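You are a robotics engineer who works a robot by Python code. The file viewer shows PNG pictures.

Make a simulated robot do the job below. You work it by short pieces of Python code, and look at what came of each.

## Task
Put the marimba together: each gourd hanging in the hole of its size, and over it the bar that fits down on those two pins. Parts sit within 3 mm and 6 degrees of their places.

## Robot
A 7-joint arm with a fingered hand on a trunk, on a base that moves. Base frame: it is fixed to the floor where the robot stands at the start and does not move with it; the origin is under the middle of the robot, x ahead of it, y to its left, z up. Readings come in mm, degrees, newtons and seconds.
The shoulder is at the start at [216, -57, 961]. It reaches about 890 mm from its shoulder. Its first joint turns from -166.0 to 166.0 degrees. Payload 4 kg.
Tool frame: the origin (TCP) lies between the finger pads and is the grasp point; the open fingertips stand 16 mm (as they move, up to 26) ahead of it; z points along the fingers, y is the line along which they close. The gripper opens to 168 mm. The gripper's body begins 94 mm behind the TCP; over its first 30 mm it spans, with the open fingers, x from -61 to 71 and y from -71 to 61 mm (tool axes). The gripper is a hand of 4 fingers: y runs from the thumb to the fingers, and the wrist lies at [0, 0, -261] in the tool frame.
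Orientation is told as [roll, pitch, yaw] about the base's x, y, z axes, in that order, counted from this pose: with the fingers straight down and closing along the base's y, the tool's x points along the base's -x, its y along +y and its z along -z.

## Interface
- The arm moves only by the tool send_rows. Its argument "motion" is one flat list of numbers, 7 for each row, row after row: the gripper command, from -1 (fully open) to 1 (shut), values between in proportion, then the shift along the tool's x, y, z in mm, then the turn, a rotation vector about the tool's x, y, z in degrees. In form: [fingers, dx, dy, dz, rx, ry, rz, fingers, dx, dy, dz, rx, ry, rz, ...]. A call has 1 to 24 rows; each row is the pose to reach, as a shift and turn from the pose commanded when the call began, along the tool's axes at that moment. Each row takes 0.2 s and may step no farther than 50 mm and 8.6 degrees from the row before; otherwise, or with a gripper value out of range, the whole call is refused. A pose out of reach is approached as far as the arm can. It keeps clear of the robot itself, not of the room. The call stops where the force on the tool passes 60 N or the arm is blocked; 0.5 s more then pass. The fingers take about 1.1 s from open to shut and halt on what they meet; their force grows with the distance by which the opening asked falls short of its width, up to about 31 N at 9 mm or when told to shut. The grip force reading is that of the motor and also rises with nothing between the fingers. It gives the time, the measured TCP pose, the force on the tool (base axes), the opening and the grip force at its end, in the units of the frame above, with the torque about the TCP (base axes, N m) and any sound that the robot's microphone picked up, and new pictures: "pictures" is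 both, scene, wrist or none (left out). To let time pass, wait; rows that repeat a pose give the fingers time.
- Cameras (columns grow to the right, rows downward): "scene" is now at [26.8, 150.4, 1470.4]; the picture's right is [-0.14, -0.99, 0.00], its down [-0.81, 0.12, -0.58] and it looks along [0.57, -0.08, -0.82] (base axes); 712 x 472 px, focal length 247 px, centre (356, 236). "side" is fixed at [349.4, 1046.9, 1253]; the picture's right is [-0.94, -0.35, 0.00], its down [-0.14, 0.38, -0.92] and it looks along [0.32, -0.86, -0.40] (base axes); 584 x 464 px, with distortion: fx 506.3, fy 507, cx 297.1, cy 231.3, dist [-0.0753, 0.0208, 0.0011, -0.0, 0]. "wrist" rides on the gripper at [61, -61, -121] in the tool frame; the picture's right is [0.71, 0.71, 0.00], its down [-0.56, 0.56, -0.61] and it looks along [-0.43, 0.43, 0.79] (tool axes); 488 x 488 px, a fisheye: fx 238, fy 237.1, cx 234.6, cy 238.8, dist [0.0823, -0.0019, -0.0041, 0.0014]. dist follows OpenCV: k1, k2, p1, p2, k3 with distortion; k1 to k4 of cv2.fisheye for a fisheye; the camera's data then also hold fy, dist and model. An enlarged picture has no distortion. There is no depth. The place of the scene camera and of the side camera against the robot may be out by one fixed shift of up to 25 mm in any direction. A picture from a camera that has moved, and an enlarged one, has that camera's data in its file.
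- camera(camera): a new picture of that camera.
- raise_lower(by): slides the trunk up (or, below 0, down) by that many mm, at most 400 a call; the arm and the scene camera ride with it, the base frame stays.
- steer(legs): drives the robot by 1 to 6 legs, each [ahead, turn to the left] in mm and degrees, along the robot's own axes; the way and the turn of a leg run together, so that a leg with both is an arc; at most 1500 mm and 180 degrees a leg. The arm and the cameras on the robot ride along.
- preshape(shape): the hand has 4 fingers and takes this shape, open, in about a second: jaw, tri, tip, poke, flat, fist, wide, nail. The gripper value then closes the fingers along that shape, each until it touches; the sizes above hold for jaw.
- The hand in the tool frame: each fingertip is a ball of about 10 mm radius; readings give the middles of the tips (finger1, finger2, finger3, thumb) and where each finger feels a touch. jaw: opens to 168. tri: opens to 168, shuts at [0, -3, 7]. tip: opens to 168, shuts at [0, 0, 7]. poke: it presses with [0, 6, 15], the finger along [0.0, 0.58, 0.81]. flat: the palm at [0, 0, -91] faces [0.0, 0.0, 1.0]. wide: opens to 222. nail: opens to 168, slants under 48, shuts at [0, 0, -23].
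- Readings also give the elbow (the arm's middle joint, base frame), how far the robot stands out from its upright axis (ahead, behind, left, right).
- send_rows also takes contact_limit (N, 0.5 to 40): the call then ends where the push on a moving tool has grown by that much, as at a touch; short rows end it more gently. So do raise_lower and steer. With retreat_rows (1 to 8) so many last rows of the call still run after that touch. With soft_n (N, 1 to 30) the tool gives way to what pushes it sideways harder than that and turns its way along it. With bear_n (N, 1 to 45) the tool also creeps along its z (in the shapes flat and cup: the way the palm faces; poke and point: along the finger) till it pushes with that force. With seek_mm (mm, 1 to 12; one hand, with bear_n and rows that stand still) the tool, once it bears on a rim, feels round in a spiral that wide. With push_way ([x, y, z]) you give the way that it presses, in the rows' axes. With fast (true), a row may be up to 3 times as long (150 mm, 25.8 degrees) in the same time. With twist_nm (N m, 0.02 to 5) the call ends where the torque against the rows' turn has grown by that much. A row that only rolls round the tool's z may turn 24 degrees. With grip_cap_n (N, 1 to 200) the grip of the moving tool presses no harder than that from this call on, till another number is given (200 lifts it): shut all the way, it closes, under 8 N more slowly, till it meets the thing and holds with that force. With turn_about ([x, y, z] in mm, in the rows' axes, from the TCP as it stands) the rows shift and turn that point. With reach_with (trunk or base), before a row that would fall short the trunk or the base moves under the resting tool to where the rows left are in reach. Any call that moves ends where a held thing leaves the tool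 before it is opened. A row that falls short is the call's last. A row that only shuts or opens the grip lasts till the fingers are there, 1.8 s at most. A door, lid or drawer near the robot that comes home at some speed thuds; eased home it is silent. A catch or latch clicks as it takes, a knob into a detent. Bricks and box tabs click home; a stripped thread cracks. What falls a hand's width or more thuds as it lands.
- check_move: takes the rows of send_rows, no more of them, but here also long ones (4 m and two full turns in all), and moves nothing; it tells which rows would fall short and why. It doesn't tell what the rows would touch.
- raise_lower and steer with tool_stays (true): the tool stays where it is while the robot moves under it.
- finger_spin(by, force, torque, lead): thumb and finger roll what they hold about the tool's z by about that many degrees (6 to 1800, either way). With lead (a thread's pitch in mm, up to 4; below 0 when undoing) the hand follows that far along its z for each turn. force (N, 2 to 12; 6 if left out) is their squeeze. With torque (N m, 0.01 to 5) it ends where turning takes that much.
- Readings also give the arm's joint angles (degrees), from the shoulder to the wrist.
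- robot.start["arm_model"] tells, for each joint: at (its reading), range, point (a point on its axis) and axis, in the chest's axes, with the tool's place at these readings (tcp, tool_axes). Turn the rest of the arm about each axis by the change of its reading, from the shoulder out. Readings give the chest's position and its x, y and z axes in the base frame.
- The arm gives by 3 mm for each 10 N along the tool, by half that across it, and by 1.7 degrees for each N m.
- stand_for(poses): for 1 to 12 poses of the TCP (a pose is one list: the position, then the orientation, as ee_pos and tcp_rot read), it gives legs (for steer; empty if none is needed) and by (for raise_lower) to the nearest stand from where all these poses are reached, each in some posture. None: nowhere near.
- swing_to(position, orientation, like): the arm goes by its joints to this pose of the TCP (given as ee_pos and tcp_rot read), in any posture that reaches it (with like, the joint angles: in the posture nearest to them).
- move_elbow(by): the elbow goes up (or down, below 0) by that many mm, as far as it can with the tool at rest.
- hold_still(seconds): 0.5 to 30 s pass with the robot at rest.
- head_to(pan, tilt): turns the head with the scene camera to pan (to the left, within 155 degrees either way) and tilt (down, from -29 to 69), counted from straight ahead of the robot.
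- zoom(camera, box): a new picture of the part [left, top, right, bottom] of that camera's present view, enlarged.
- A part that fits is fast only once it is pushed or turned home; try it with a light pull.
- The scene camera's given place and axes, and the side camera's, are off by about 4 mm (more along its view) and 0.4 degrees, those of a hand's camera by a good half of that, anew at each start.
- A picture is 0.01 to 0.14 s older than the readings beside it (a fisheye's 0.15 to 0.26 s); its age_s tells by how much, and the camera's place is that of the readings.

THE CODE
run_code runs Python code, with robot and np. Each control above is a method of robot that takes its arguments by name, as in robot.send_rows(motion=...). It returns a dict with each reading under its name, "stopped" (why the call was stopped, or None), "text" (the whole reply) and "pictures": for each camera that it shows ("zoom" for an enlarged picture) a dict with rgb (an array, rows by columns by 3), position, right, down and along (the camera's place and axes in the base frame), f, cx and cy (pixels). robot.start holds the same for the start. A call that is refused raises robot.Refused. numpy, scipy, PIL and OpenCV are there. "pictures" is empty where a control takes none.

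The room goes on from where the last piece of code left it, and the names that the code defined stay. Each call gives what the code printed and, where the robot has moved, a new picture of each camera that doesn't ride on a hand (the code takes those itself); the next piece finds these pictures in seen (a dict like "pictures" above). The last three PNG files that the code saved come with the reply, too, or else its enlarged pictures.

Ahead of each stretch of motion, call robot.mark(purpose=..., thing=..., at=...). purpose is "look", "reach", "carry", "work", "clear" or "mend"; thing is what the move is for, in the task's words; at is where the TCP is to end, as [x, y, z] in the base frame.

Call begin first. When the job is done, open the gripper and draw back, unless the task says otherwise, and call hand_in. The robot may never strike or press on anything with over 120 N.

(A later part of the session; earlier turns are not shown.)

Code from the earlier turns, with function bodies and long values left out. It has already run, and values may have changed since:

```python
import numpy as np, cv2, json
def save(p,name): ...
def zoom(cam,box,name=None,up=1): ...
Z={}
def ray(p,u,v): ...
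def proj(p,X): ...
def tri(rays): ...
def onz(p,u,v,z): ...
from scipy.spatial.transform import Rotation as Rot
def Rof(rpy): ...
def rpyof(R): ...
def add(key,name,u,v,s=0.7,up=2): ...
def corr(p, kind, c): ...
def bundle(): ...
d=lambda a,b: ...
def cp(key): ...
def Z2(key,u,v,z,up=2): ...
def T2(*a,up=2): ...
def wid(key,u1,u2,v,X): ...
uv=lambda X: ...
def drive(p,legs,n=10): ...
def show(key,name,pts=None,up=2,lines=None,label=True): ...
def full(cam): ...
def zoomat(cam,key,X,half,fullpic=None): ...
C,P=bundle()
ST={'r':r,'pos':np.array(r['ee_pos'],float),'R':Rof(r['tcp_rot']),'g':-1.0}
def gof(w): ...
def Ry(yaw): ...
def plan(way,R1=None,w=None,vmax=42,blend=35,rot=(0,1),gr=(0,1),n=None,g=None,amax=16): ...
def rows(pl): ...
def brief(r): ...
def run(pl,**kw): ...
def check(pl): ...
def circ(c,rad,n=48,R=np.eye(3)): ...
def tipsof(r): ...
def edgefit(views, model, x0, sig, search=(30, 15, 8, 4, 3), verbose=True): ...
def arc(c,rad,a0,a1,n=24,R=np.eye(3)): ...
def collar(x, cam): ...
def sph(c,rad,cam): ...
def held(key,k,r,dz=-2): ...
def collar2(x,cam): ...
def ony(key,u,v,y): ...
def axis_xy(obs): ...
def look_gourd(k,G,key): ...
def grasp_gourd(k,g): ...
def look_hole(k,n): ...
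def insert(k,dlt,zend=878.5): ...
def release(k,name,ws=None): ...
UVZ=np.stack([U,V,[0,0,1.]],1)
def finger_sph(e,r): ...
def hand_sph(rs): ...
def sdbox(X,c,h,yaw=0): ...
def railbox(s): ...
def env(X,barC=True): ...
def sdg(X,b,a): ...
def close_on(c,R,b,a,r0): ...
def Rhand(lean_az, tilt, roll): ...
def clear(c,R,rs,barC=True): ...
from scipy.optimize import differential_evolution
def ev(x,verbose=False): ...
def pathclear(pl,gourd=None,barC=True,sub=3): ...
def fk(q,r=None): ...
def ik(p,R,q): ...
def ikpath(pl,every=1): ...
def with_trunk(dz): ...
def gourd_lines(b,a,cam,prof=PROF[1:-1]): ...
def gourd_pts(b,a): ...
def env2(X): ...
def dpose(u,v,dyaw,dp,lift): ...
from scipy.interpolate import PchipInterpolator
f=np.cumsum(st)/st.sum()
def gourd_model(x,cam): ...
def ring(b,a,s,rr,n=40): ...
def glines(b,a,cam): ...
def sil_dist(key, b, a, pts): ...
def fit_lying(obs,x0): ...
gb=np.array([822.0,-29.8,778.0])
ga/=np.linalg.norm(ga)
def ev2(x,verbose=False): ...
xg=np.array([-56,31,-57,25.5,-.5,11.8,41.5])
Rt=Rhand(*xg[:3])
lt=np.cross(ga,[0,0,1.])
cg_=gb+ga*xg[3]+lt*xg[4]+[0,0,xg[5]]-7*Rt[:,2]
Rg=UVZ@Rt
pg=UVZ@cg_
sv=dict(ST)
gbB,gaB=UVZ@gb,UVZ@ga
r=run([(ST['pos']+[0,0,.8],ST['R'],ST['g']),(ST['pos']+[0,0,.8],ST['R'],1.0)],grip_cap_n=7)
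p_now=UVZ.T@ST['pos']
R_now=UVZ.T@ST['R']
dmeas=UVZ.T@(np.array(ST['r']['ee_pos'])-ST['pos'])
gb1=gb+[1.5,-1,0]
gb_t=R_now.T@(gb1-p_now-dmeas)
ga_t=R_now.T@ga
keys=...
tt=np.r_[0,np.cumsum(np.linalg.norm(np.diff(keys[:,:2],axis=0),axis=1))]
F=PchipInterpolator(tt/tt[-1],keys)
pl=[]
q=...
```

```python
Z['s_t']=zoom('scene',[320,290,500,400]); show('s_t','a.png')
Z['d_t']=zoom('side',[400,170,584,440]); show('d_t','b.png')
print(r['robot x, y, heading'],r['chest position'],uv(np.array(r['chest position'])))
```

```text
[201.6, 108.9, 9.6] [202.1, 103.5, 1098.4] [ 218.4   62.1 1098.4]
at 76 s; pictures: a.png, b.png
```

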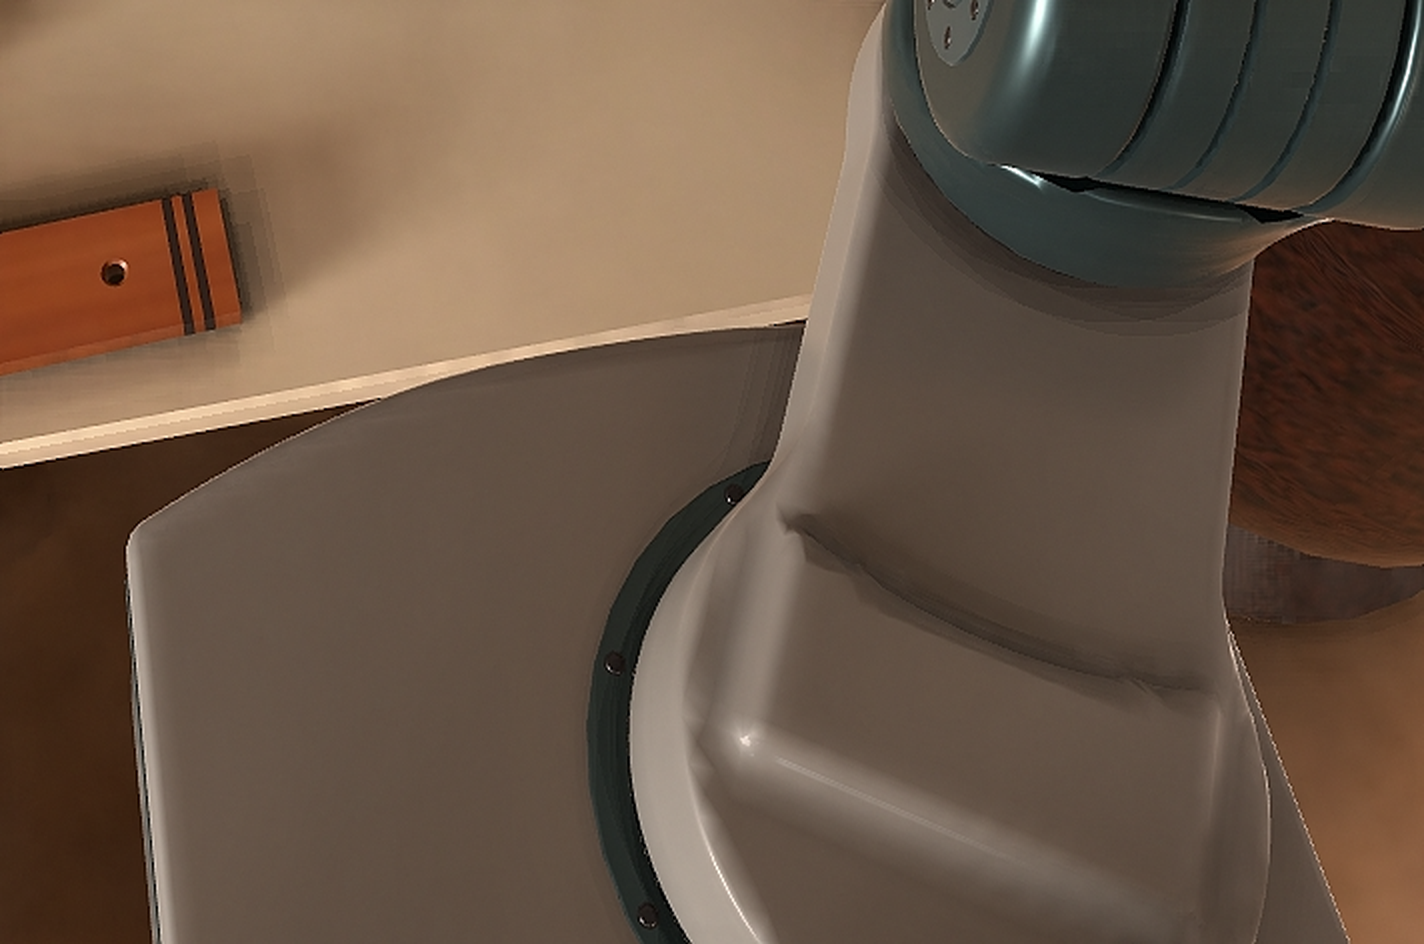

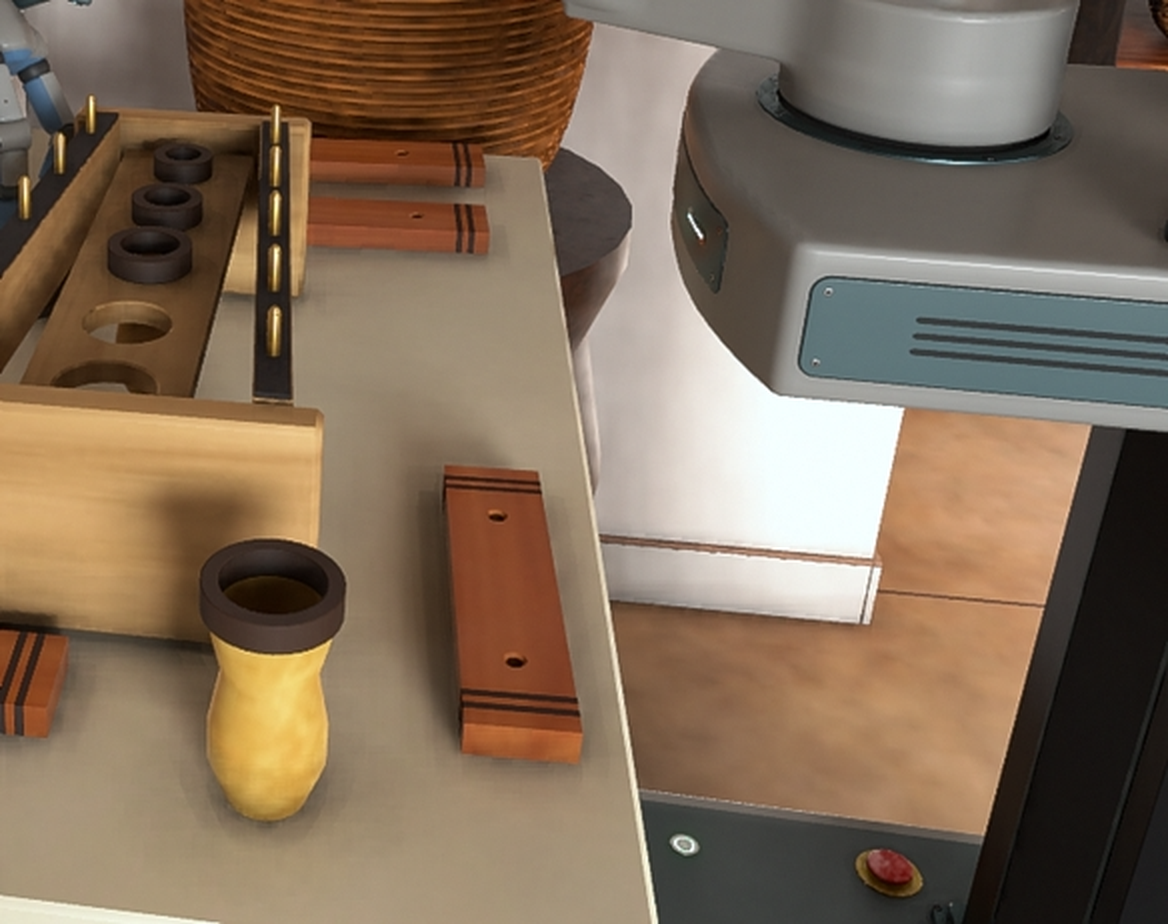

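```python
r=robot.steer(legs=[[35,0]],tool_stays=True); ST['r']=r; brief(r); print(r['robot x, y, heading'],np.array(r['ee_pos'])-ST['pos'])
zoomat('wrist','w23',np.array([gbB,gbB+95*gaB]),45); show('w23','a.png',lines=glines(gbB,gaB,cp('w23')))
```

```text
{'stopped': None, 'time_s': 76.8, 'ee_pos': [795.7, 143.8, 799.1], 'tcp_rot': [-0.5, 31.6, -45.7], 'wrist_force': [-1.1, 0.1, 7.3], 'ft_torque': [0.16, 0.12, -0.01], 'width': 37.1, 'gripper_force': 5.3, 'fingertips': [[28.2, -0.9, 7.0], [0.5, 27.1, 6.1], [-35.9, 0.7, 5.4], [-0.1, -23.3, 6.3]], 'joint angles': [38.2, -23.0, 59.9, 79.1, -41.3, 59.8, -17.1], 'trunk travel left (down, up)': [-583.0, 7.0]}
  > touch: [[27.9, 0.3, 16.3], [-1.2, 20.2, 7.0], [-29.2, -0.1, 10.9], [-0.6, -15.7, 7.8]]
[241.2, 116.3, 9.7] [-0.4 -2.1  0.8]
at 77 s; pictures: scene, side, a.png
```

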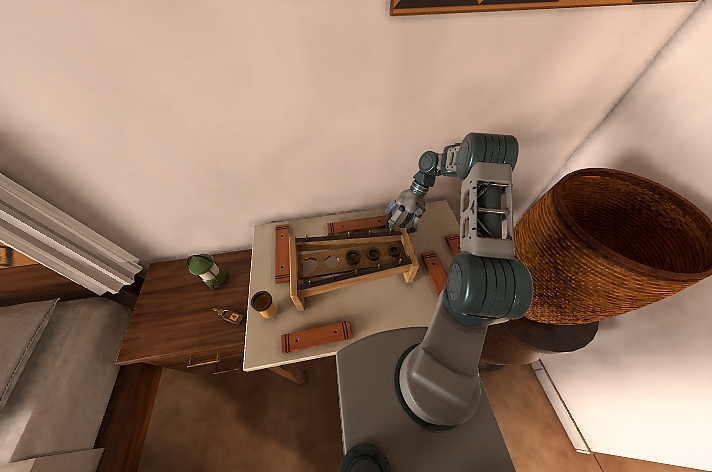

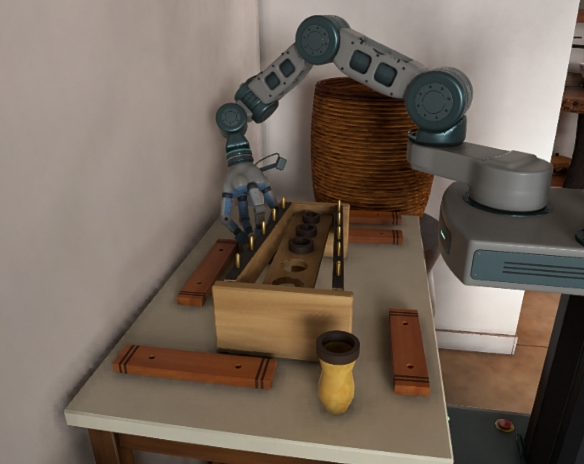

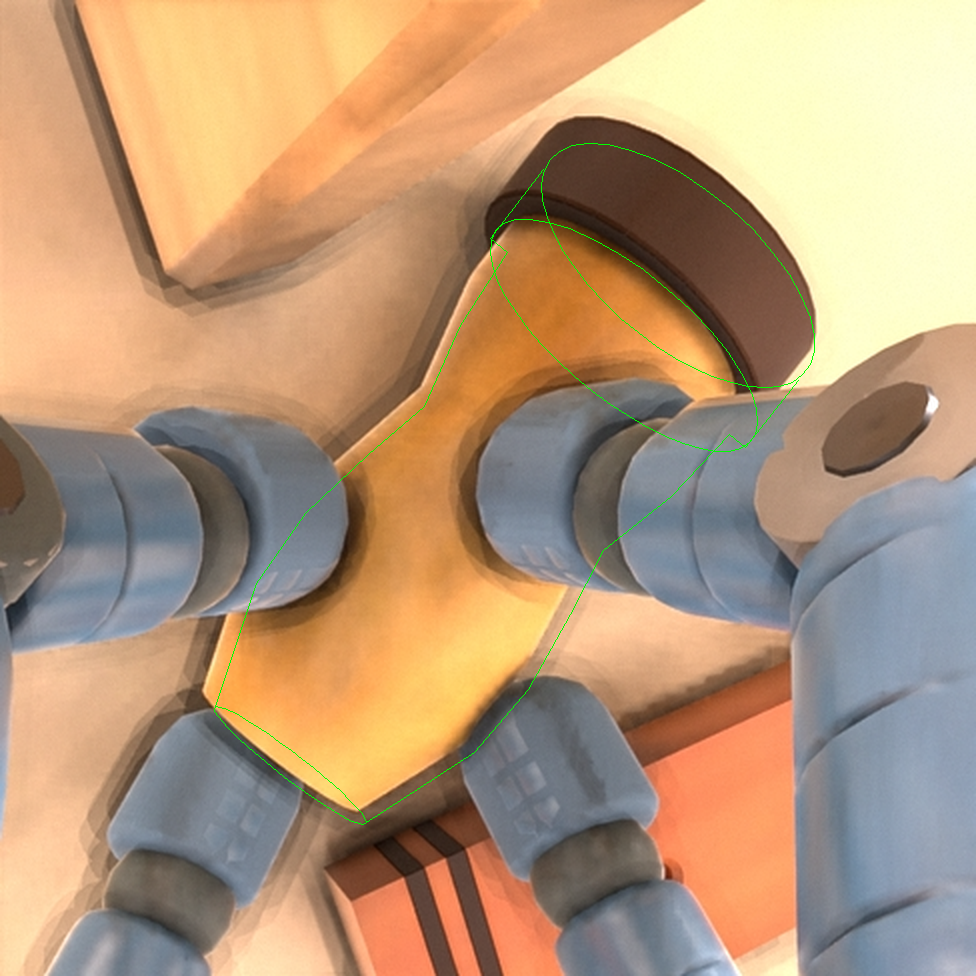

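```python
dmeas=UVZ.T@(np.array(ST['r']['ee_pos'])-ST['pos'])
gb1=gb+[-3,0,0]; gb_t=R_now.T@(gb1-p_now-dmeas); ga_t=R_now.T@ga
keys=np.array([[p_now[0],p_now[1],0,0,0],[818,-25,-1,0,.8],[826,-47,-2,0,.8],[828,-72,0,0,.8],[824,-108,4,0,.8],[815,-145,8,0,.8]])
tt=np.r_[0,np.cumsum(np.linalg.norm(np.diff(keys[:,:2],axis=0),axis=1))]; F=PchipInterpolator(tt/tt[-1],keys)
pl=[]; q=ST['r']['joint angles']
for x in F(f):
    p,R=dpose(*x); pl.append((UVZ@p,UVZ@R,1.0))
    Pp,s=hand_sph([29,27.9,36,24.5]); X=p+dmeas+Pp@R.T; dh={k:(v-s).min() for k,v in env2(X).items()}
    dg={k:v.min() for k,v in env2(gourd_pts(p+dmeas+R@gb_t,R@ga_t)).items()}
    q,e=ik(UVZ@p,UVZ@R,q)
    print(p,round(e,1),{k:round(float(v)) for k,v in dh.items() if v<20},{k:round(float(v)) for k,v in dg.items() if v<15})
ck=robot.check_move(motion=rows(pl))['text']; print(ck)
if ck.startswith('every'):
    r=run(pl)
    Rn=Rof(r['tcp_rot']); gbB=r['ee_pos']+Rn@gb_t; gaB=Rn@ga_t
    zoomat('wrist','w24',np.array([gbB,gbB+95*gaB]),55); show('w24','a.png',lines=glines(gbB,gaB,cp('w24')))
    Z['w24f']=full('wrist'); show('w24f','b.png',P,label=False)
```

```text
[810.6 -13.7 798.4] 0.0 {'table': 6, 'endR': 18, 'barC': 16} {'table': 1, 'endR': 14}
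[814.  -18.3 798.8] 0.0 {'table': 6, 'barC': 15} {'table': 1, 'endR': 14}
[818.6 -26.1 799.1] 0.0 {'table': 7, 'barC': 12} {'table': 1, 'endR': 10}
[822.9 -35.9 799.1] 0.0 {'table': 7, 'barC': 11} {'table': 1, 'endR': 9, 'barC': 14}
[825.9 -46.  799.1] 0.0 {'table': 7, 'barC': 10} {'table': 1, 'endR': 7}
[827.1 -56.4 799.1] 0.0 {'table': 7, 'wall': 20, 'barC': 14} {'table': 1, 'endR': 8}
[827.9 -67.1 799.1] 0.0 {'table': 7, 'wall': 17} {'table': 1, 'endR': 8}
[827.9 -77.6 799.1] 0.0 {'table': 7, 'wall': 15} {'table': 1, 'endR': 13}
[826.9 -88.1 799.1] 0.0 {'table': 7, 'wall': 13} {'table': 1}
[825.5 -98.7 799.1] 0.0 {'table': 7, 'wall': 13} {'table': 1}
[ 823.8 -109.1  799.1] 0.0 {'table': 7, 'wall': 12} {'table': 1}
[ 821.9 -119.4  799.1] 0.1 {'table': 7, 'wall': 12} {'table': 1}
[ 819.4 -129.7  799.1] 1.0 {'table': 7, 'wall': 12} {'table': 1}
[ 817.1 -138.2  799.1] 1.6 {'table': 7, 'wall': 13} {'table': 1}
[ 815.5 -143.3  799.1] 1.9 {'table': 7, 'wall': 14} {'table': 1}
[ 815.  -145.   799.1] 1.9 {'table': 7, 'wall': 14} {'table': 1}
would fall short: row 13, 14, 15, 16 (row 13: the arm can't take that pose from this posture; short by 10.0 mm and 1.0 degrees; another posture of the arm reaches the last pose; with reach_with the robot looks for a place from which the rows are in reach)
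fingertips at the last pose, as now bent (base frame): [[807.0, 32.0, 807.0], [843.0, 38.0, 793.0], [850.0, -2.0, 774.0], [812.0, -1.0, 793.0]]
at 77 s; pictures: scene, side
```

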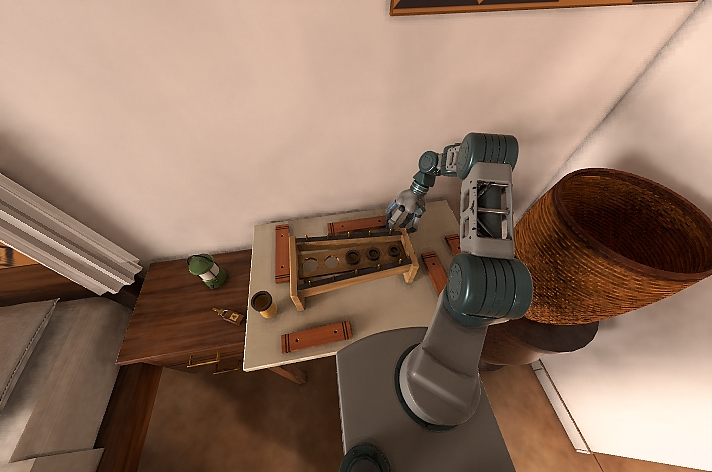

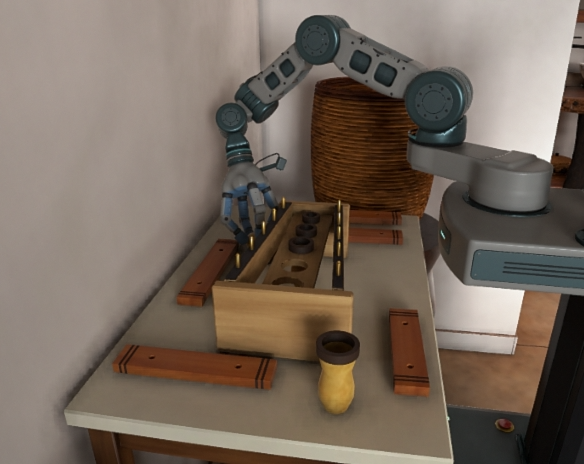

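```python
keys=np.array([[p_now[0],p_now[1],0,0,0],[818,-25,-1,0,.8],[826,-47,-2,0,.8],[827,-72,0,0,.8],[819,-108,6,0,.8],[805,-143,13,0,.8]])
tt=np.r_[0,np.cumsum(np.linalg.norm(np.diff(keys[:,:2],axis=0),axis=1))]; F=PchipInterpolator(tt/tt[-1],keys)
pl=[(UVZ@dpose(*x)[0],UVZ@dpose(*x)[1],1.0) for x in F(f)]
ck=robot.check_move(motion=rows(pl))['text']; print(ck)
if ck.startswith('every'):
    r=run(pl)
    Rn=Rof(r['tcp_rot']); gbB=r['ee_pos']+Rn@gb_t; gaB=Rn@ga_t
    zoomat('wrist','w24',np.array([gbB,gbB+95*gaB]),55); show('w24','a.png',lines=glines(gbB,gaB,cp('w24')))
    Z['w24f']=full('wrist'); show('w24f','b.png',P,label=False)
```

```text
every row is in reach
fingertips at the last pose, as now bent (base frame): [[795.0, 30.0, 807.0], [830.0, 39.0, 793.0], [842.0, 0.0, 775.0], [803.0, -3.0, 793.0]]
{'stopped': None, 'time_s': 80.7, 'ee_pos': [817.7, 15.7, 801.9], 'tcp_rot': [0.2, 31.6, -32.4], 'wrist_force': [1.6, 3.6, 10.2], 'ft_torque': [0.23, -0.03, 0.0], 'width': 34.6, 'gripper_force': 5.2, 'fingertips': [[24.6, -0.1, 5.0], [-0.1, 26.1, 6.2], [-31.9, 0.7, 4.5], [-0.3, -20.9, 5.9]], 'joint angles': [25.5, 7.0, 73.6, 51.2, -55.5, 83.7, -26.5], 'trunk travel left (down, up)': [-583.0, 7.0]}
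  > touch: [[24.2, 5.7, 16.4], [-1.8, 20.5, 9.4], [-24.2, 0.9, 9.4], [-3.1, -16.7, 11.1]]
  > joints allow a turn about the tool's z of: [220.0, -150.0]
off [ 0.3 -0.9  2.8]
at 81 s; pictures: scene, side, a.png, b.png
```

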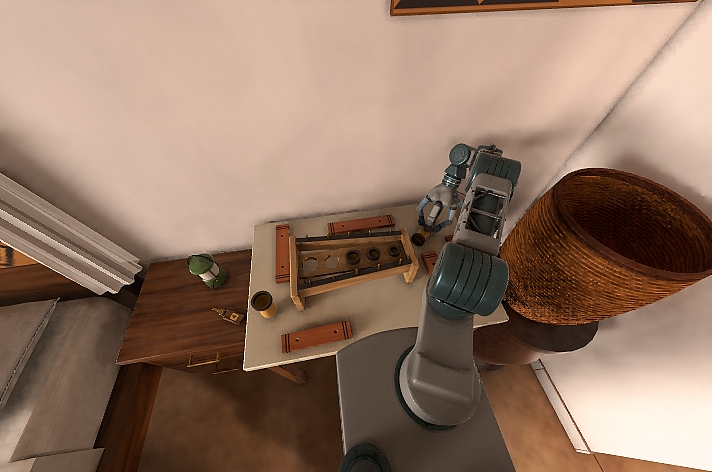

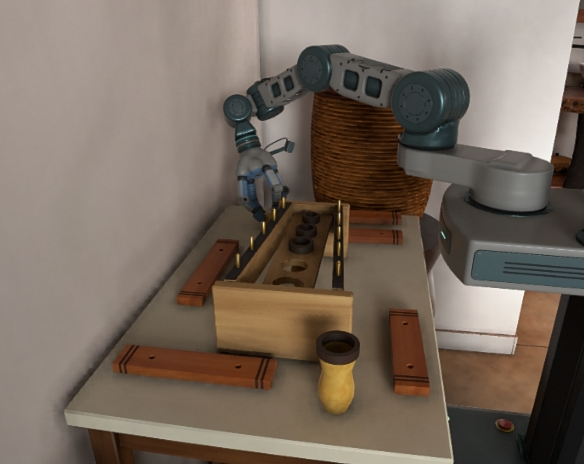

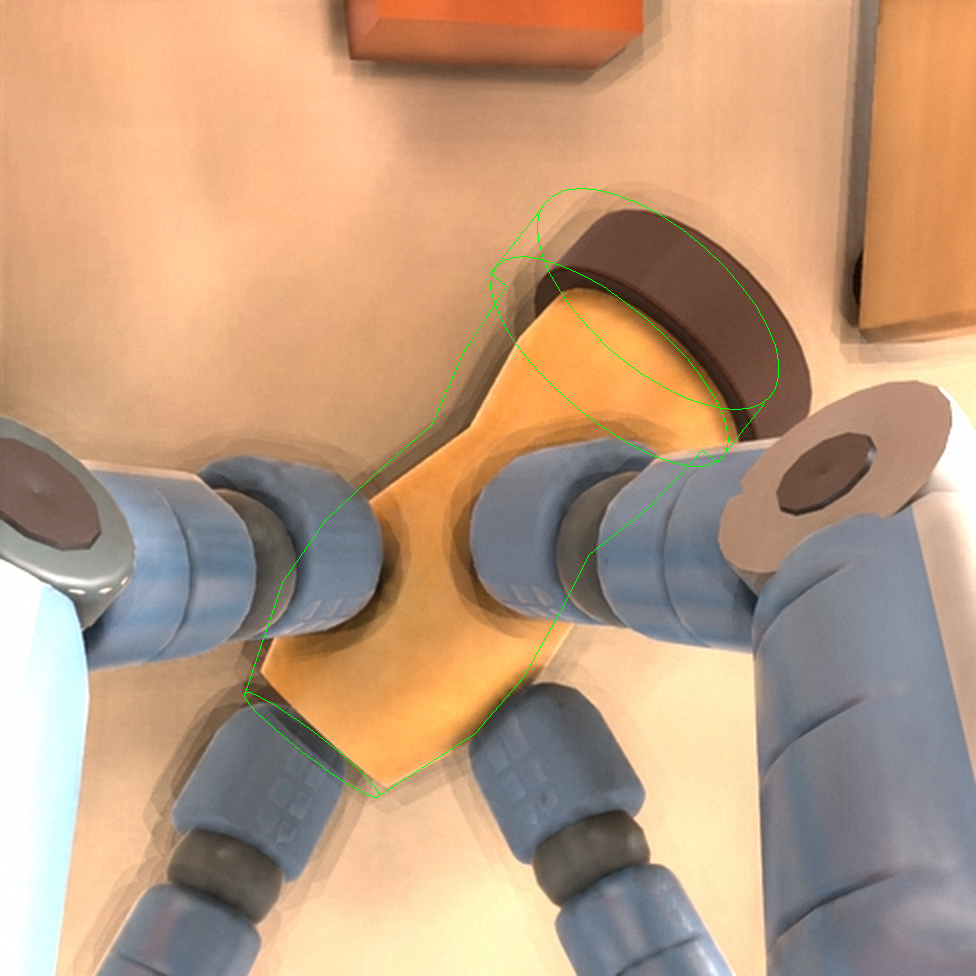

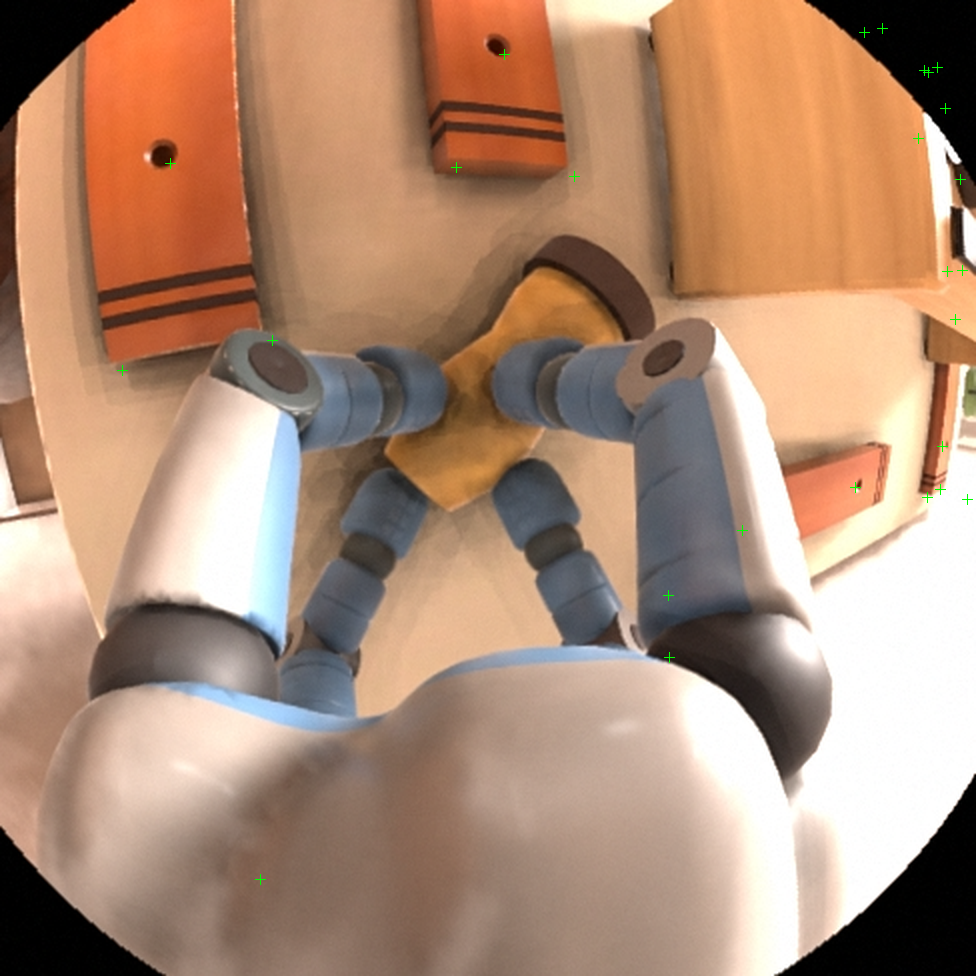

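```python
r=run([(ST['pos']+[0,0,2],ST['R'],gof(42)),(ST['pos']+[0,0,4],ST['R'],gof(56)),(ST['pos']+UVZ@[-1,1,8],ST['R'],gof(66))])
zoomat('wrist','w25',np.array([gbB,gbB+95*gaB]),55); show('w25','a.png')
zoomat('scene','s25',np.array([gbB,gbB+95*gaB]),25); show('s25','b.png')
```

```text
{'stopped': None, 'time_s': 81.9, 'ee_pos': [817.1, 15.3, 806.2], 'tcp_rot': [-0.2, 31.6, -32.6], 'wrist_force': [-0.4, -0.4, -0.3], 'ft_torque': [0.01, 0.03, 0.0], 'width': 65.9, 'gripper_force': 0.0, 'fingertips': [[41.4, -0.6, 7.3], [1.0, 42.8, 7.3], [-44.2, 0.7, 7.0], [-0.1, -41.6, 7.1]], 'joint angles': [25.4, 7.1, 72.4, 52.3, -55.5, 84.0, -26.3], 'trunk travel left (down, up)': [-583.0, 7.0]}
  > joints allow a turn about the tool's z of: [220.0, -150.0]
off [ 0.8 -2.1 -0.9]
at 83 s; pictures: scene, side, a.png, b.png
```

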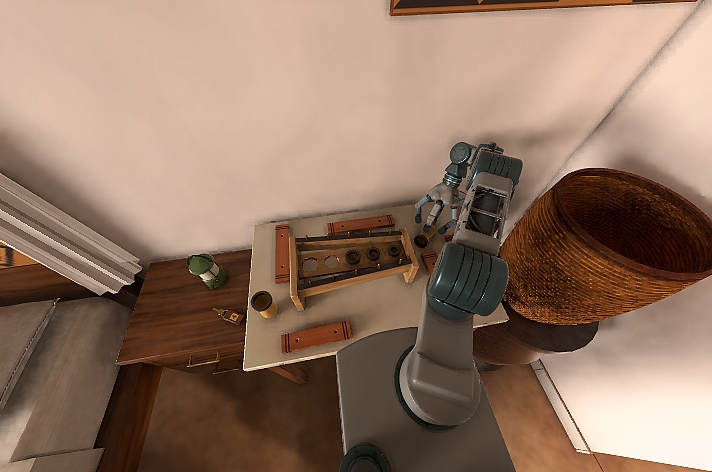

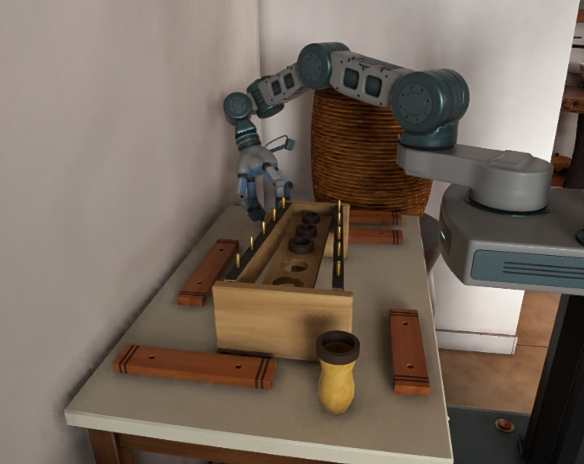

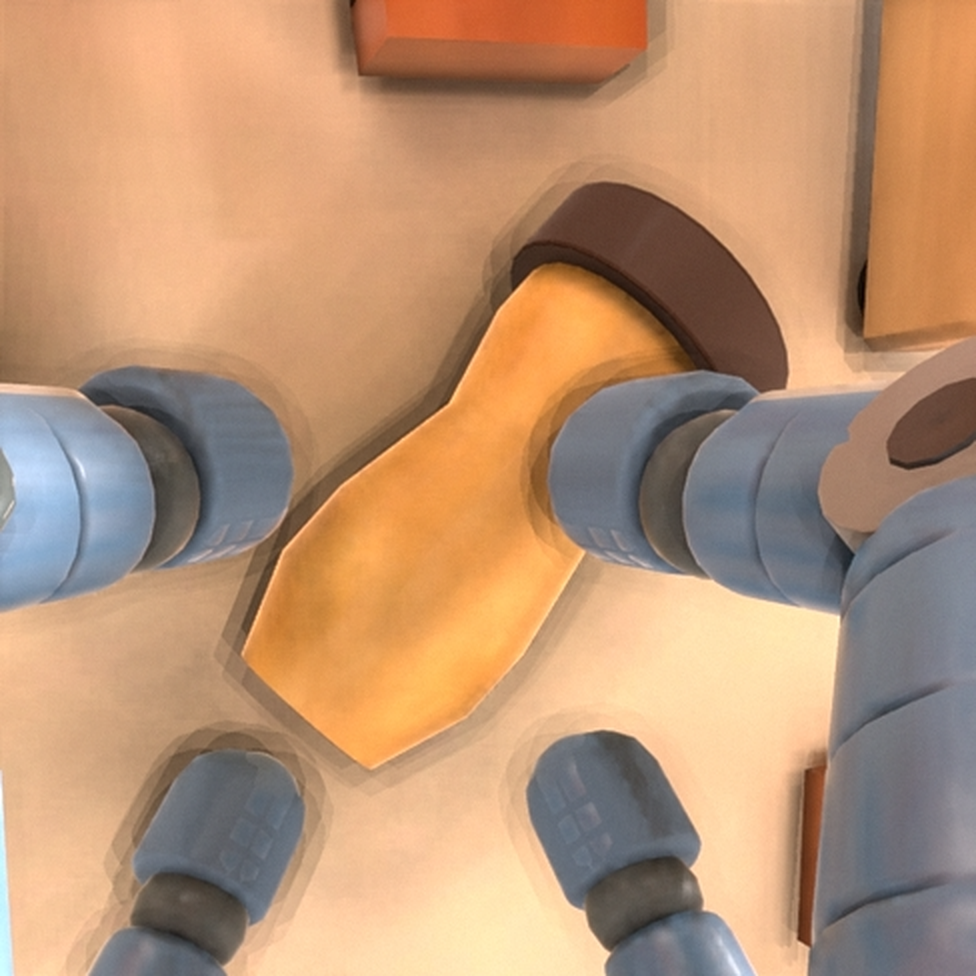

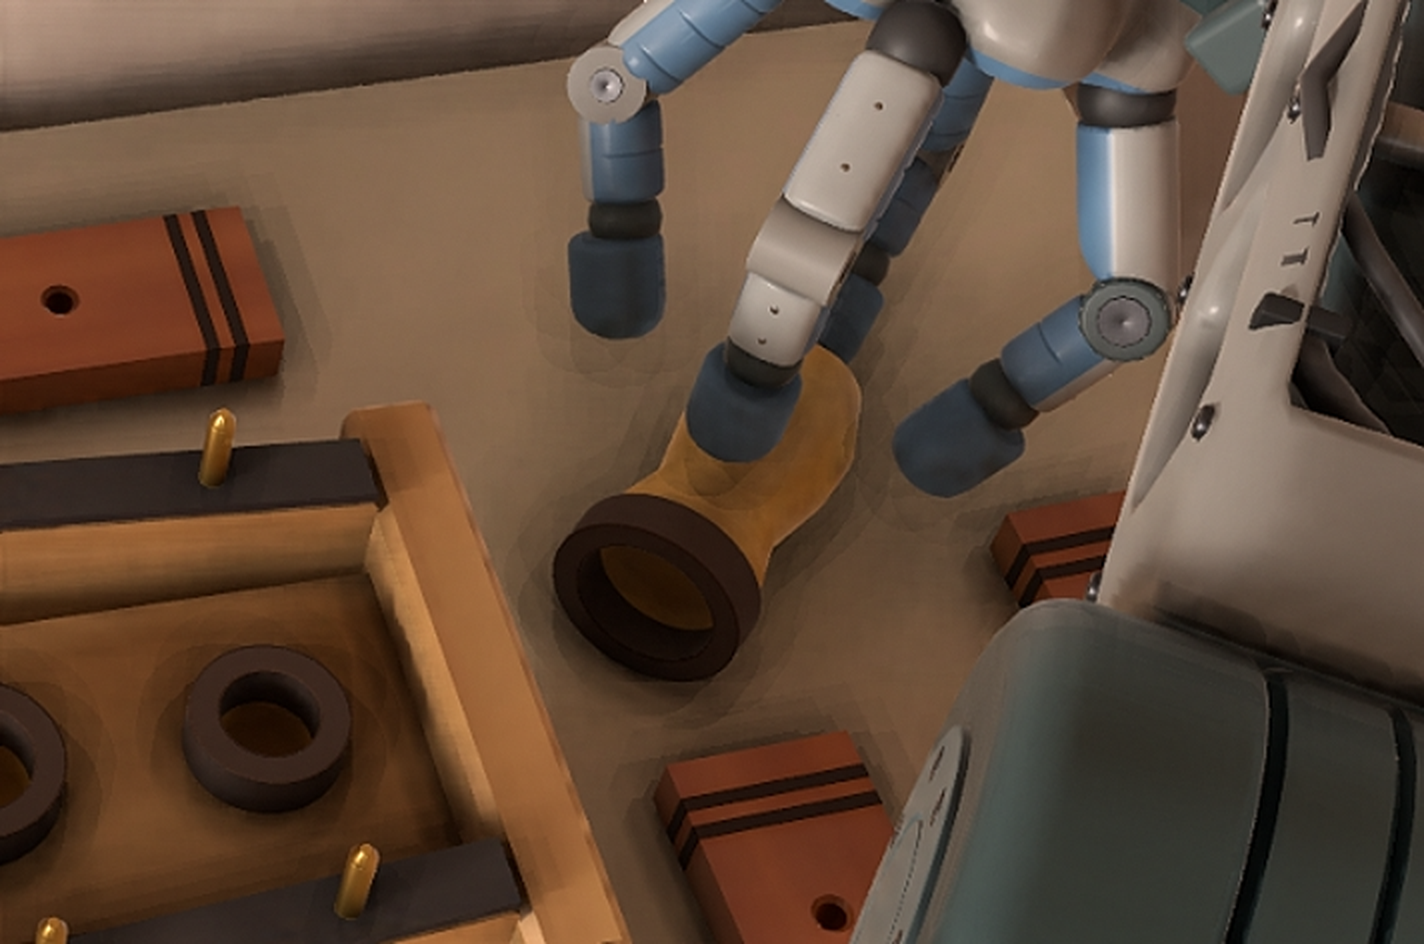

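```python
zoomat('wrist','w26',np.array([gbB,gbB+95*gaB]),55)
zoomat('scene','s26',np.array([gbB,gbB+95*gaB]),25)
xl=fit_lying({'w25':[(265,600),(285,550),(335,492),(395,443),(450,404),(495,315),(512,270),(575,195),(610,182),(700,225),(770,315),(788,370),(560,600),(525,650),(467,717),(400,755),(300,712)]},[820,-155,133,778,3.3])
b,a=gourd_model(xl,None); show('w26','a.png',lines=glines(b,a,cp('w26'))); show('s26','b.png',P,lines=glines(b,a,cp('s26')))
```

```text
[ 813.3 -157.4  133.4  779.4    4.5] [ 1.4  1.6 -0.2 -0.4 -1.3  1.1  0.2 -1.   1.2  1.  -0.4  0.8  0.1 -1.1  1.8  2.1 -0.1  2.9  2.4]
at 83 s; pictures: a.png, b.png
```

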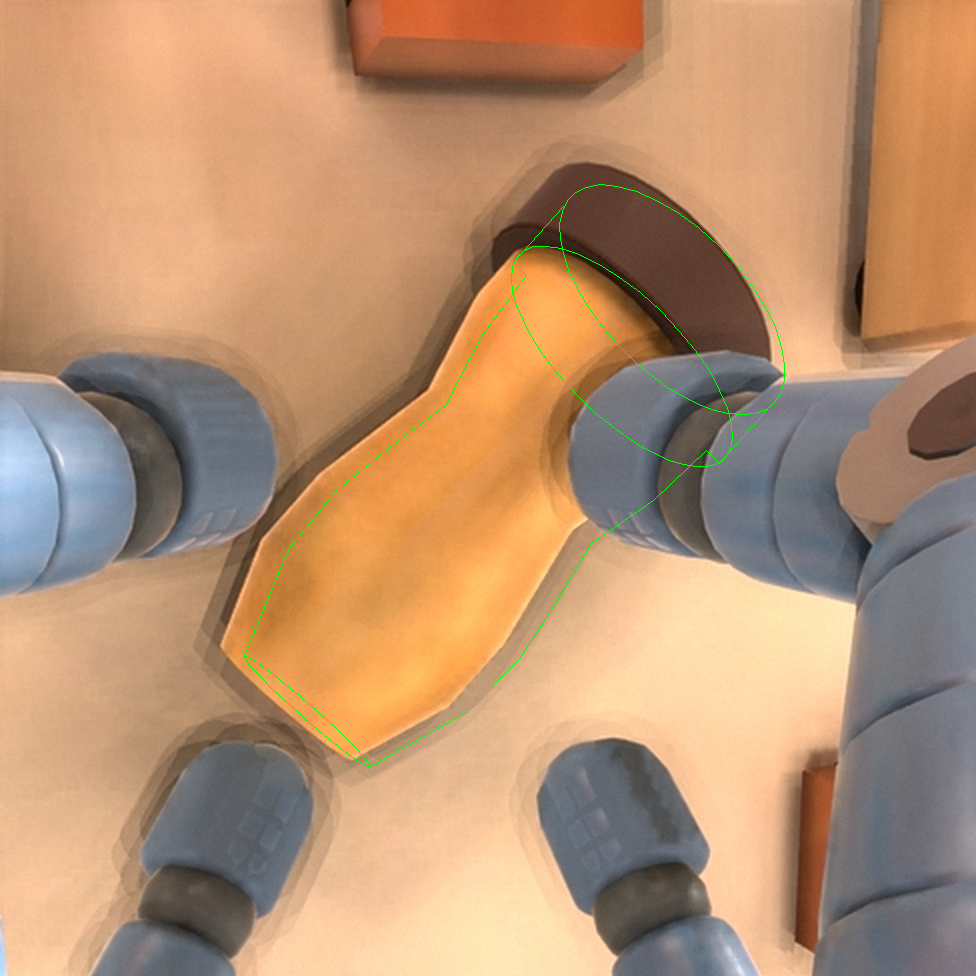

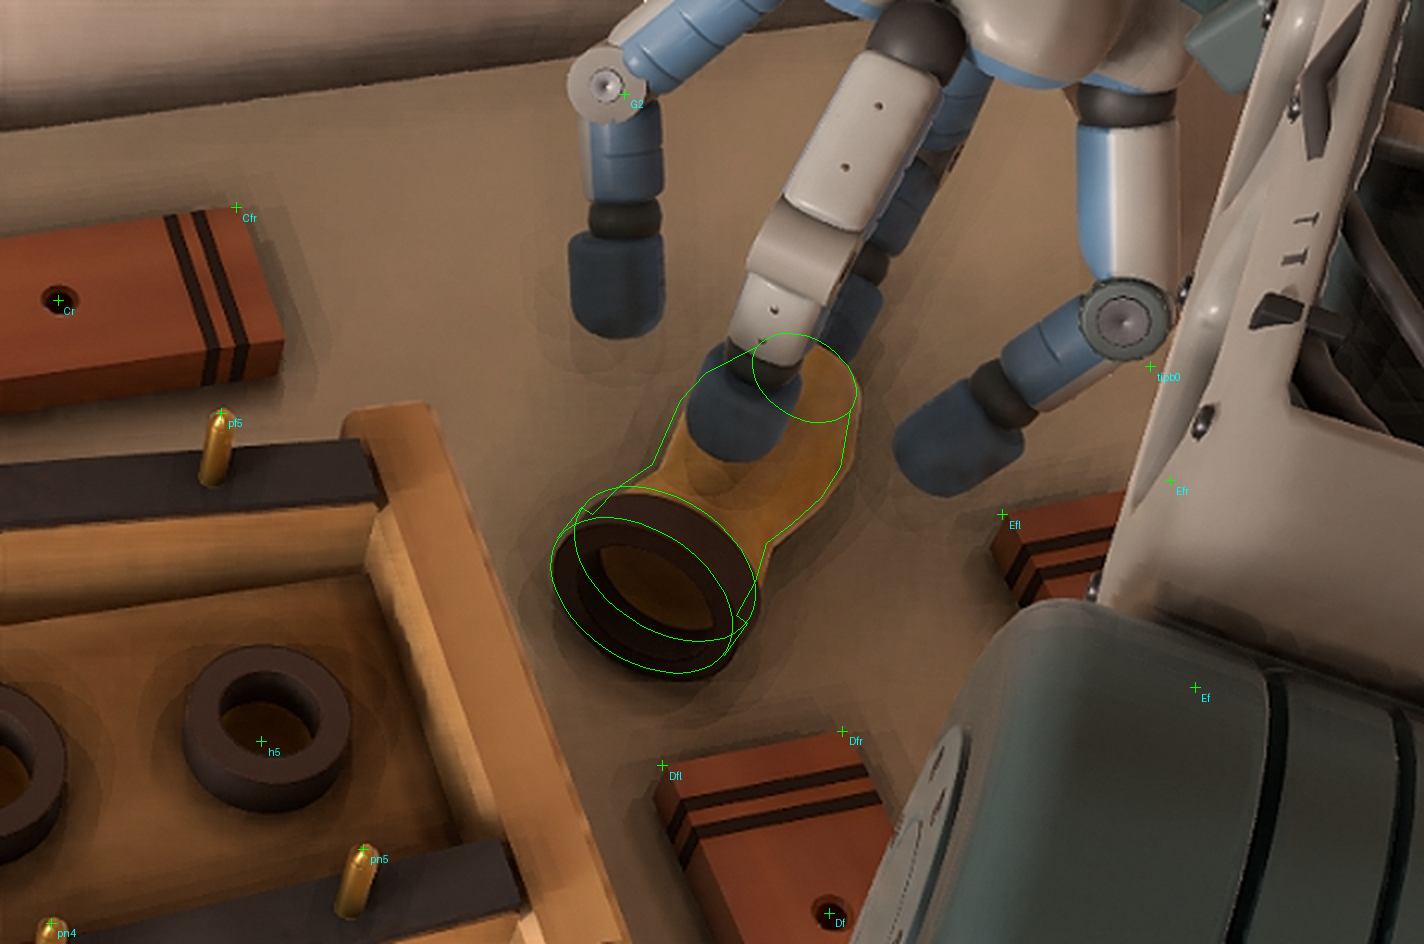

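```python
xl=fit_lying({'w26':[(243,595),(260,541),(320,473),(375,432),(430,388),(477,296),(492,255),(550,176),(590,163),(680,205),(750,290),(770,350),(535,590),(500,648),(447,708),(385,742),(280,700)]},[812,-159,134,778,3.3])
gb=np.array([xl[0],xl[1]+1,778.3]); ga=np.array([np.cos(np.radians(xl[2])),np.sin(np.radians(xl[2])),.065]); ga/=np.linalg.norm(ga)
def ev3(x,verbose=False):
    az,tilt,roll,s,lat,hz,r0=x; R=Rhand(az,tilt,roll); lt=np.cross(ga,[0,0,1.])
    c=gb+ga*s+lt*lat+[0,0,hz]-7*R[:,2]
    Pp,sr=hand_sph([r0]*4); X=c+Pp@R.T; cl={k:round(float((v-sr).min()),1) for k,v in env2(X).items()}; cg=(sdg(X,gb,ga)-sr).min()
    co=close_on(c,R,gb,ga,r0)
    if verbose: print(np.round(x,1),{k:v for k,v in cl.items() if v<30},'gourd',round(cg,1),'\n ',[(round(float(o[0])),round(o[1]),np.round([o[2]@ga,o[2]@lt,o[2][2]],2).tolist(),round(o[3])) for o in co],'tcp',c,'phi',round(np.degrees(np.arccos(-R[:,2]@ga))))
az0=xl[2]
for x in ([az0,20,az0-135,48,0,2,50],[az0+8,20,az0-135,48,0,2,50],[az0,25,az0-135,48,0,4,49],[az0+6,25,az0-135,48,0,5,49],[az0,22,az0-135,50,0,3,51],[az0+5,22,az0-135,46,0,3,48]):
    ev3(np.array(x,float),True)
```

```text
[ 810.9 -160.3  133.9  779.2    4.3] [ 0.9  2.8 -0.3 -1.9 -1.4  0.6 -0.3  0.2  0.4  0.9  0.3  0.8 -2.1 -0.9  2.3  1.8 -0.6  2.4  2.1]
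[133.9  20.   -1.1  48.    0.    2.   50. ] {'table': 3.1, 'endR': 8.2, 'barD': 0.9, 'barE': 22.4} gourd 2.7 
  [(42, 73, [-0.53, -0.8, -0.31], 77), (42, 73, [-0.53, 0.8, -0.31], 77), (38, 38, [-0.05, 0.9, 0.42], 23), (38, 38, [-0.05, -0.9, 0.42], 23)] tcp [ 776.  -123.1  790. ] phi 66
[141.9  20.   -1.1  48.    0.    2.   50. ] {'table': 1.5, 'endR': 8.4, 'barD': 0.0, 'barE': 20.8} gourd 2.4 
  [(41, 82, [-0.67, -0.69, -0.31], 76), (44, 66, [-0.43, 0.87, -0.28], 78), (37, 37, [-0.05, 0.88, 0.46], 23), (38, 39, [-0.05, -0.92, 0.38], 22)] tcp [ 775.8 -123.3  790. ] phi 66
[133.9  25.   -1.1  48.    0.    4.   49. ] {'table': 2.5, 'endR': 6.1, 'barD': 1.1, 'barE': 26.6} gourd 2.3 
  [(39, 44, [-0.08, -0.94, -0.33], 74), (39, 44, [-0.08, 0.94, -0.33], 74), (35, 36, [-0.05, 0.84, 0.53], 25), (35, 36, [-0.05, -0.84, 0.53], 25)] tcp [ 775.7 -122.7  791.8] phi 61
[139.9  25.   -1.1  48.    0.    5.   49. ] {'table': 2.0, 'endR': 6.2, 'barD': 0.9, 'barE': 25.8} gourd 1.8 
  [(39, 43, [-0.08, -0.94, -0.34], 73), (42, 79, [-0.63, 0.75, -0.24], 76), (34, 36, [-0.05, 0.81, 0.58], 26), (35, 37, [-0.05, -0.85, 0.52], 25)] tcp [ 775.4 -122.9  792.8] phi 61
[133.9  22.   -1.1  50.    0.    3.   51. ] {'table': 2.8, 'endR': 4.8, 'barD': -1.1, 'barE': 24.2} gourd 3.5 
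  [(44, 58, [-0.31, -0.9, -0.33], 79), (44, 58, [-0.31, 0.9, -0.33], 79), (36, 37, [-0.05, 0.88, 0.47], 26), (36, 37, [-0.05, -0.88, 0.47], 26)] tcp [ 774.5 -121.5  791. ] phi 64
[138.9  22.   -1.1  46.    0.    3.   48. ] {'table': 2.2, 'endR': 10.0, 'barD': 2.9, 'barE': 23.3} gourd 1.2 
  [(38, 44, [-0.08, -0.93, -0.34], 72), (39, 45, [-0.08, 0.95, -0.29], 73), (36, 37, [-0.05, 0.86, 0.5], 22), (36, 38, [-0.05, -0.89, 0.45], 21)] tcp [ 777.1 -124.5  790.8] phi 64
at 83 s; pictures: none, as the robot has not moved
```

```python
def pathclear(pl,gourd=None,rs=None,sub=3,skip=()):
    prev=(ST['pos'],ST['R'],ST['g']); worst={}
    for i,(p,R,g) in enumerate(pl):
        for t in np.arange(1,sub+1)/sub:
            pp=prev[0]*(1-t)+p*t; RR=prev[1]@Rot.from_rotvec(Rot.from_matrix(prev[1].T@R).as_rotvec()*t).as_matrix(); gg=prev[2]*(1-t)+g*t
            Pp,s=hand_sph(rs or [(1-gg)*42+10]*4); X=(pp+Pp@RR.T)@UVZ
            cl={k:round(float((v-s).min()),1) for k,v in env2(X).items() if k not in skip}
            if gourd is not None: cl['gourd']=round(float((sdg(X,*gourd)-s).min()),1)
            for k,v in cl.items():
                if k not in worst or v<worst[k][0]: worst[k]=(v,i)
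        prev=(p,R,g)
    print({k:v for k,v in worst.items() if v[0]<40})
xg=np.array([az0+3,23,az0-135,46.5,0,3.2,48.5]); ev3(xg,True)
Rt=Rhand(*xg[:3]); lt=np.cross(ga,[0,0,1.]); cg_=gb+ga*xg[3]+lt*xg[4]+[0,0,xg[5]]-7*Rt[:,2]
Rg=UVZ@Rt; pg=UVZ@cg_
pre=pg+UVZ@np.array([3,-3,50])
p0=ST['pos']
pl=plan([p0+UVZ@np.array([-14,8,52]),pre],Rg,w=77,blend=[25],rot=(.15,1),gr=(.2,.8),vmax=15,amax=9)
pathclear(pl,(gb,ga)); check(pl); q=ikpath(pl+[(pg,Rg,0)],2)
sv=dict(ST); ST.update(pos=pre,R=Rg,g=gof(77)); pathclear(plan([pg],vmax=10,amax=6),(gb,ga)); ST.update(sv)
# standing pose
def stand_pose(b_t,a_t,place,az=180):
    # rotation taking the gourd's axis (tool frame) to vertical with the hand leaning toward az
    e1=a_t; e2=np.array([0,0,-1.])-(-a_t[2])*a_t; e2/=np.linalg.norm(e2); A=np.stack([e1,e2,np.cross(e1,e2)],1)
    f1=np.array([0,0,1.]); f2=np.array([np.cos(np.radians(az)),np.sin(np.radians(az)),0]); B=np.stack([f1,f2,np.cross(f1,f2)],1)
    R=B@A.T; return np.array(place)-R@b_t,R
b_t=Rt.T@(gb-cg_); a_t=Rt.T@ga
for az,place in ((180,[850,-130,758]),(170,[860,-140,758])):
    ps,Rs=stand_pose(b_t,a_t,place,az); Pp,s=hand_sph([48]*4); X=ps+Pp@Rs.T
    print(ps,{k:round(float((v-s).min()),1) for k,v in env2(X).items() if (v-s).min()<40},ik(UVZ@ps,UVZ@Rs,[20,10,40,140,20,-50,30]))
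```

```text
[136.9  23.   -1.1  46.5   0.    3.2  48.5] {'table': 2.2, 'endR': 8.7, 'barD': 2.2, 'barE': 24.2} gourd 1.7 
  [(38, 44, [-0.08, -0.94, -0.34], 72), (39, 45, [-0.08, 0.95, -0.31], 73), (36, 37, [-0.05, 0.86, 0.5], 23), (36, 37, [-0.05, -0.88, 0.47], 23)] tcp [ 776.7 -124.   791. ] phi 63
{'table': (10.9, 0), 'wall': (15.9, 0), 'endR': (12.8, 11), 'railf': (37.2, 11), 'barE': (27.8, 0), 'gourd': (4.9, 2)}
12 rows would fall short: row 9, 10, 11, 12 (row 9: joint 4, 5 at its end (1 is at the shoulder); short by 5.0 mm and 7.0 degrees; another posture of the arm reaches the last pose; with reach_with the robot looks for a place from which the rows are in reach)
fingertips at the last pose, as now bent (base frame): [[754.0, 15.0, 822.0], [787.0, 64.0, 824.0], [832.0, 33.0, 846.0], [798.0, -16.0, 846.0]]
0 [ 803.4 -141.7  809.3] [32, -2, 73, 51, -61, 83, -19] 0.0
2 [ 800.2 -139.8  821.2] [50, -26, 75, 44, -70, 83, -7] 0.0
4 [ 796.9 -137.9  833.4] [68, -52, 79, 28, -79, 87, 3] 0.0
6 [ 793.1 -135.8  845.4] [83, -73, 84, 11, -84, 93, 5] 0.0
8 [ 785.7 -131.   851.2] [92, -87, 87, 2, -84, 98, -1] 16.8
10 [ 780.5 -127.5  842.2] [93, -90, 87, 2, -84, 102, -5] 47.9
12 [ 776.7 -124.   791. ] [86, -84, 93, 2, -84, 103, -5] 75.3
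{'table': (2.2, 6), 'endR': (8.7, 6), 'railf': (33.8, 4), 'barD': (2.2, 6), 'barE': (24.2, 6), 'gourd': (0.9, 4)}
[ 840.6 -130.1  807.9] {'table': 4.8, 'endR': -5.4, 'railf': 16.1, 'shelf': 16.5, 'barD': 30.6, 'barE': 4.9} (array([ 75.5, -61.7,  59.5, 125.9, -32.7, -64.2,   7.6]), np.float64(0.07008155517287068))
[ 850.7 -138.4  807.9] {'table': 4.8, 'endR': -15.3, 'railf': 7.2, 'shelf': 22.7, 'barD': 34.6, 'barE': 8.7} (array([ 45.1, -37.7,  57.5, 138.5,   5. , -79.3,  50. ]), np.float64(0.04316853170387044))
at 83 s; pictures: scene, side
```

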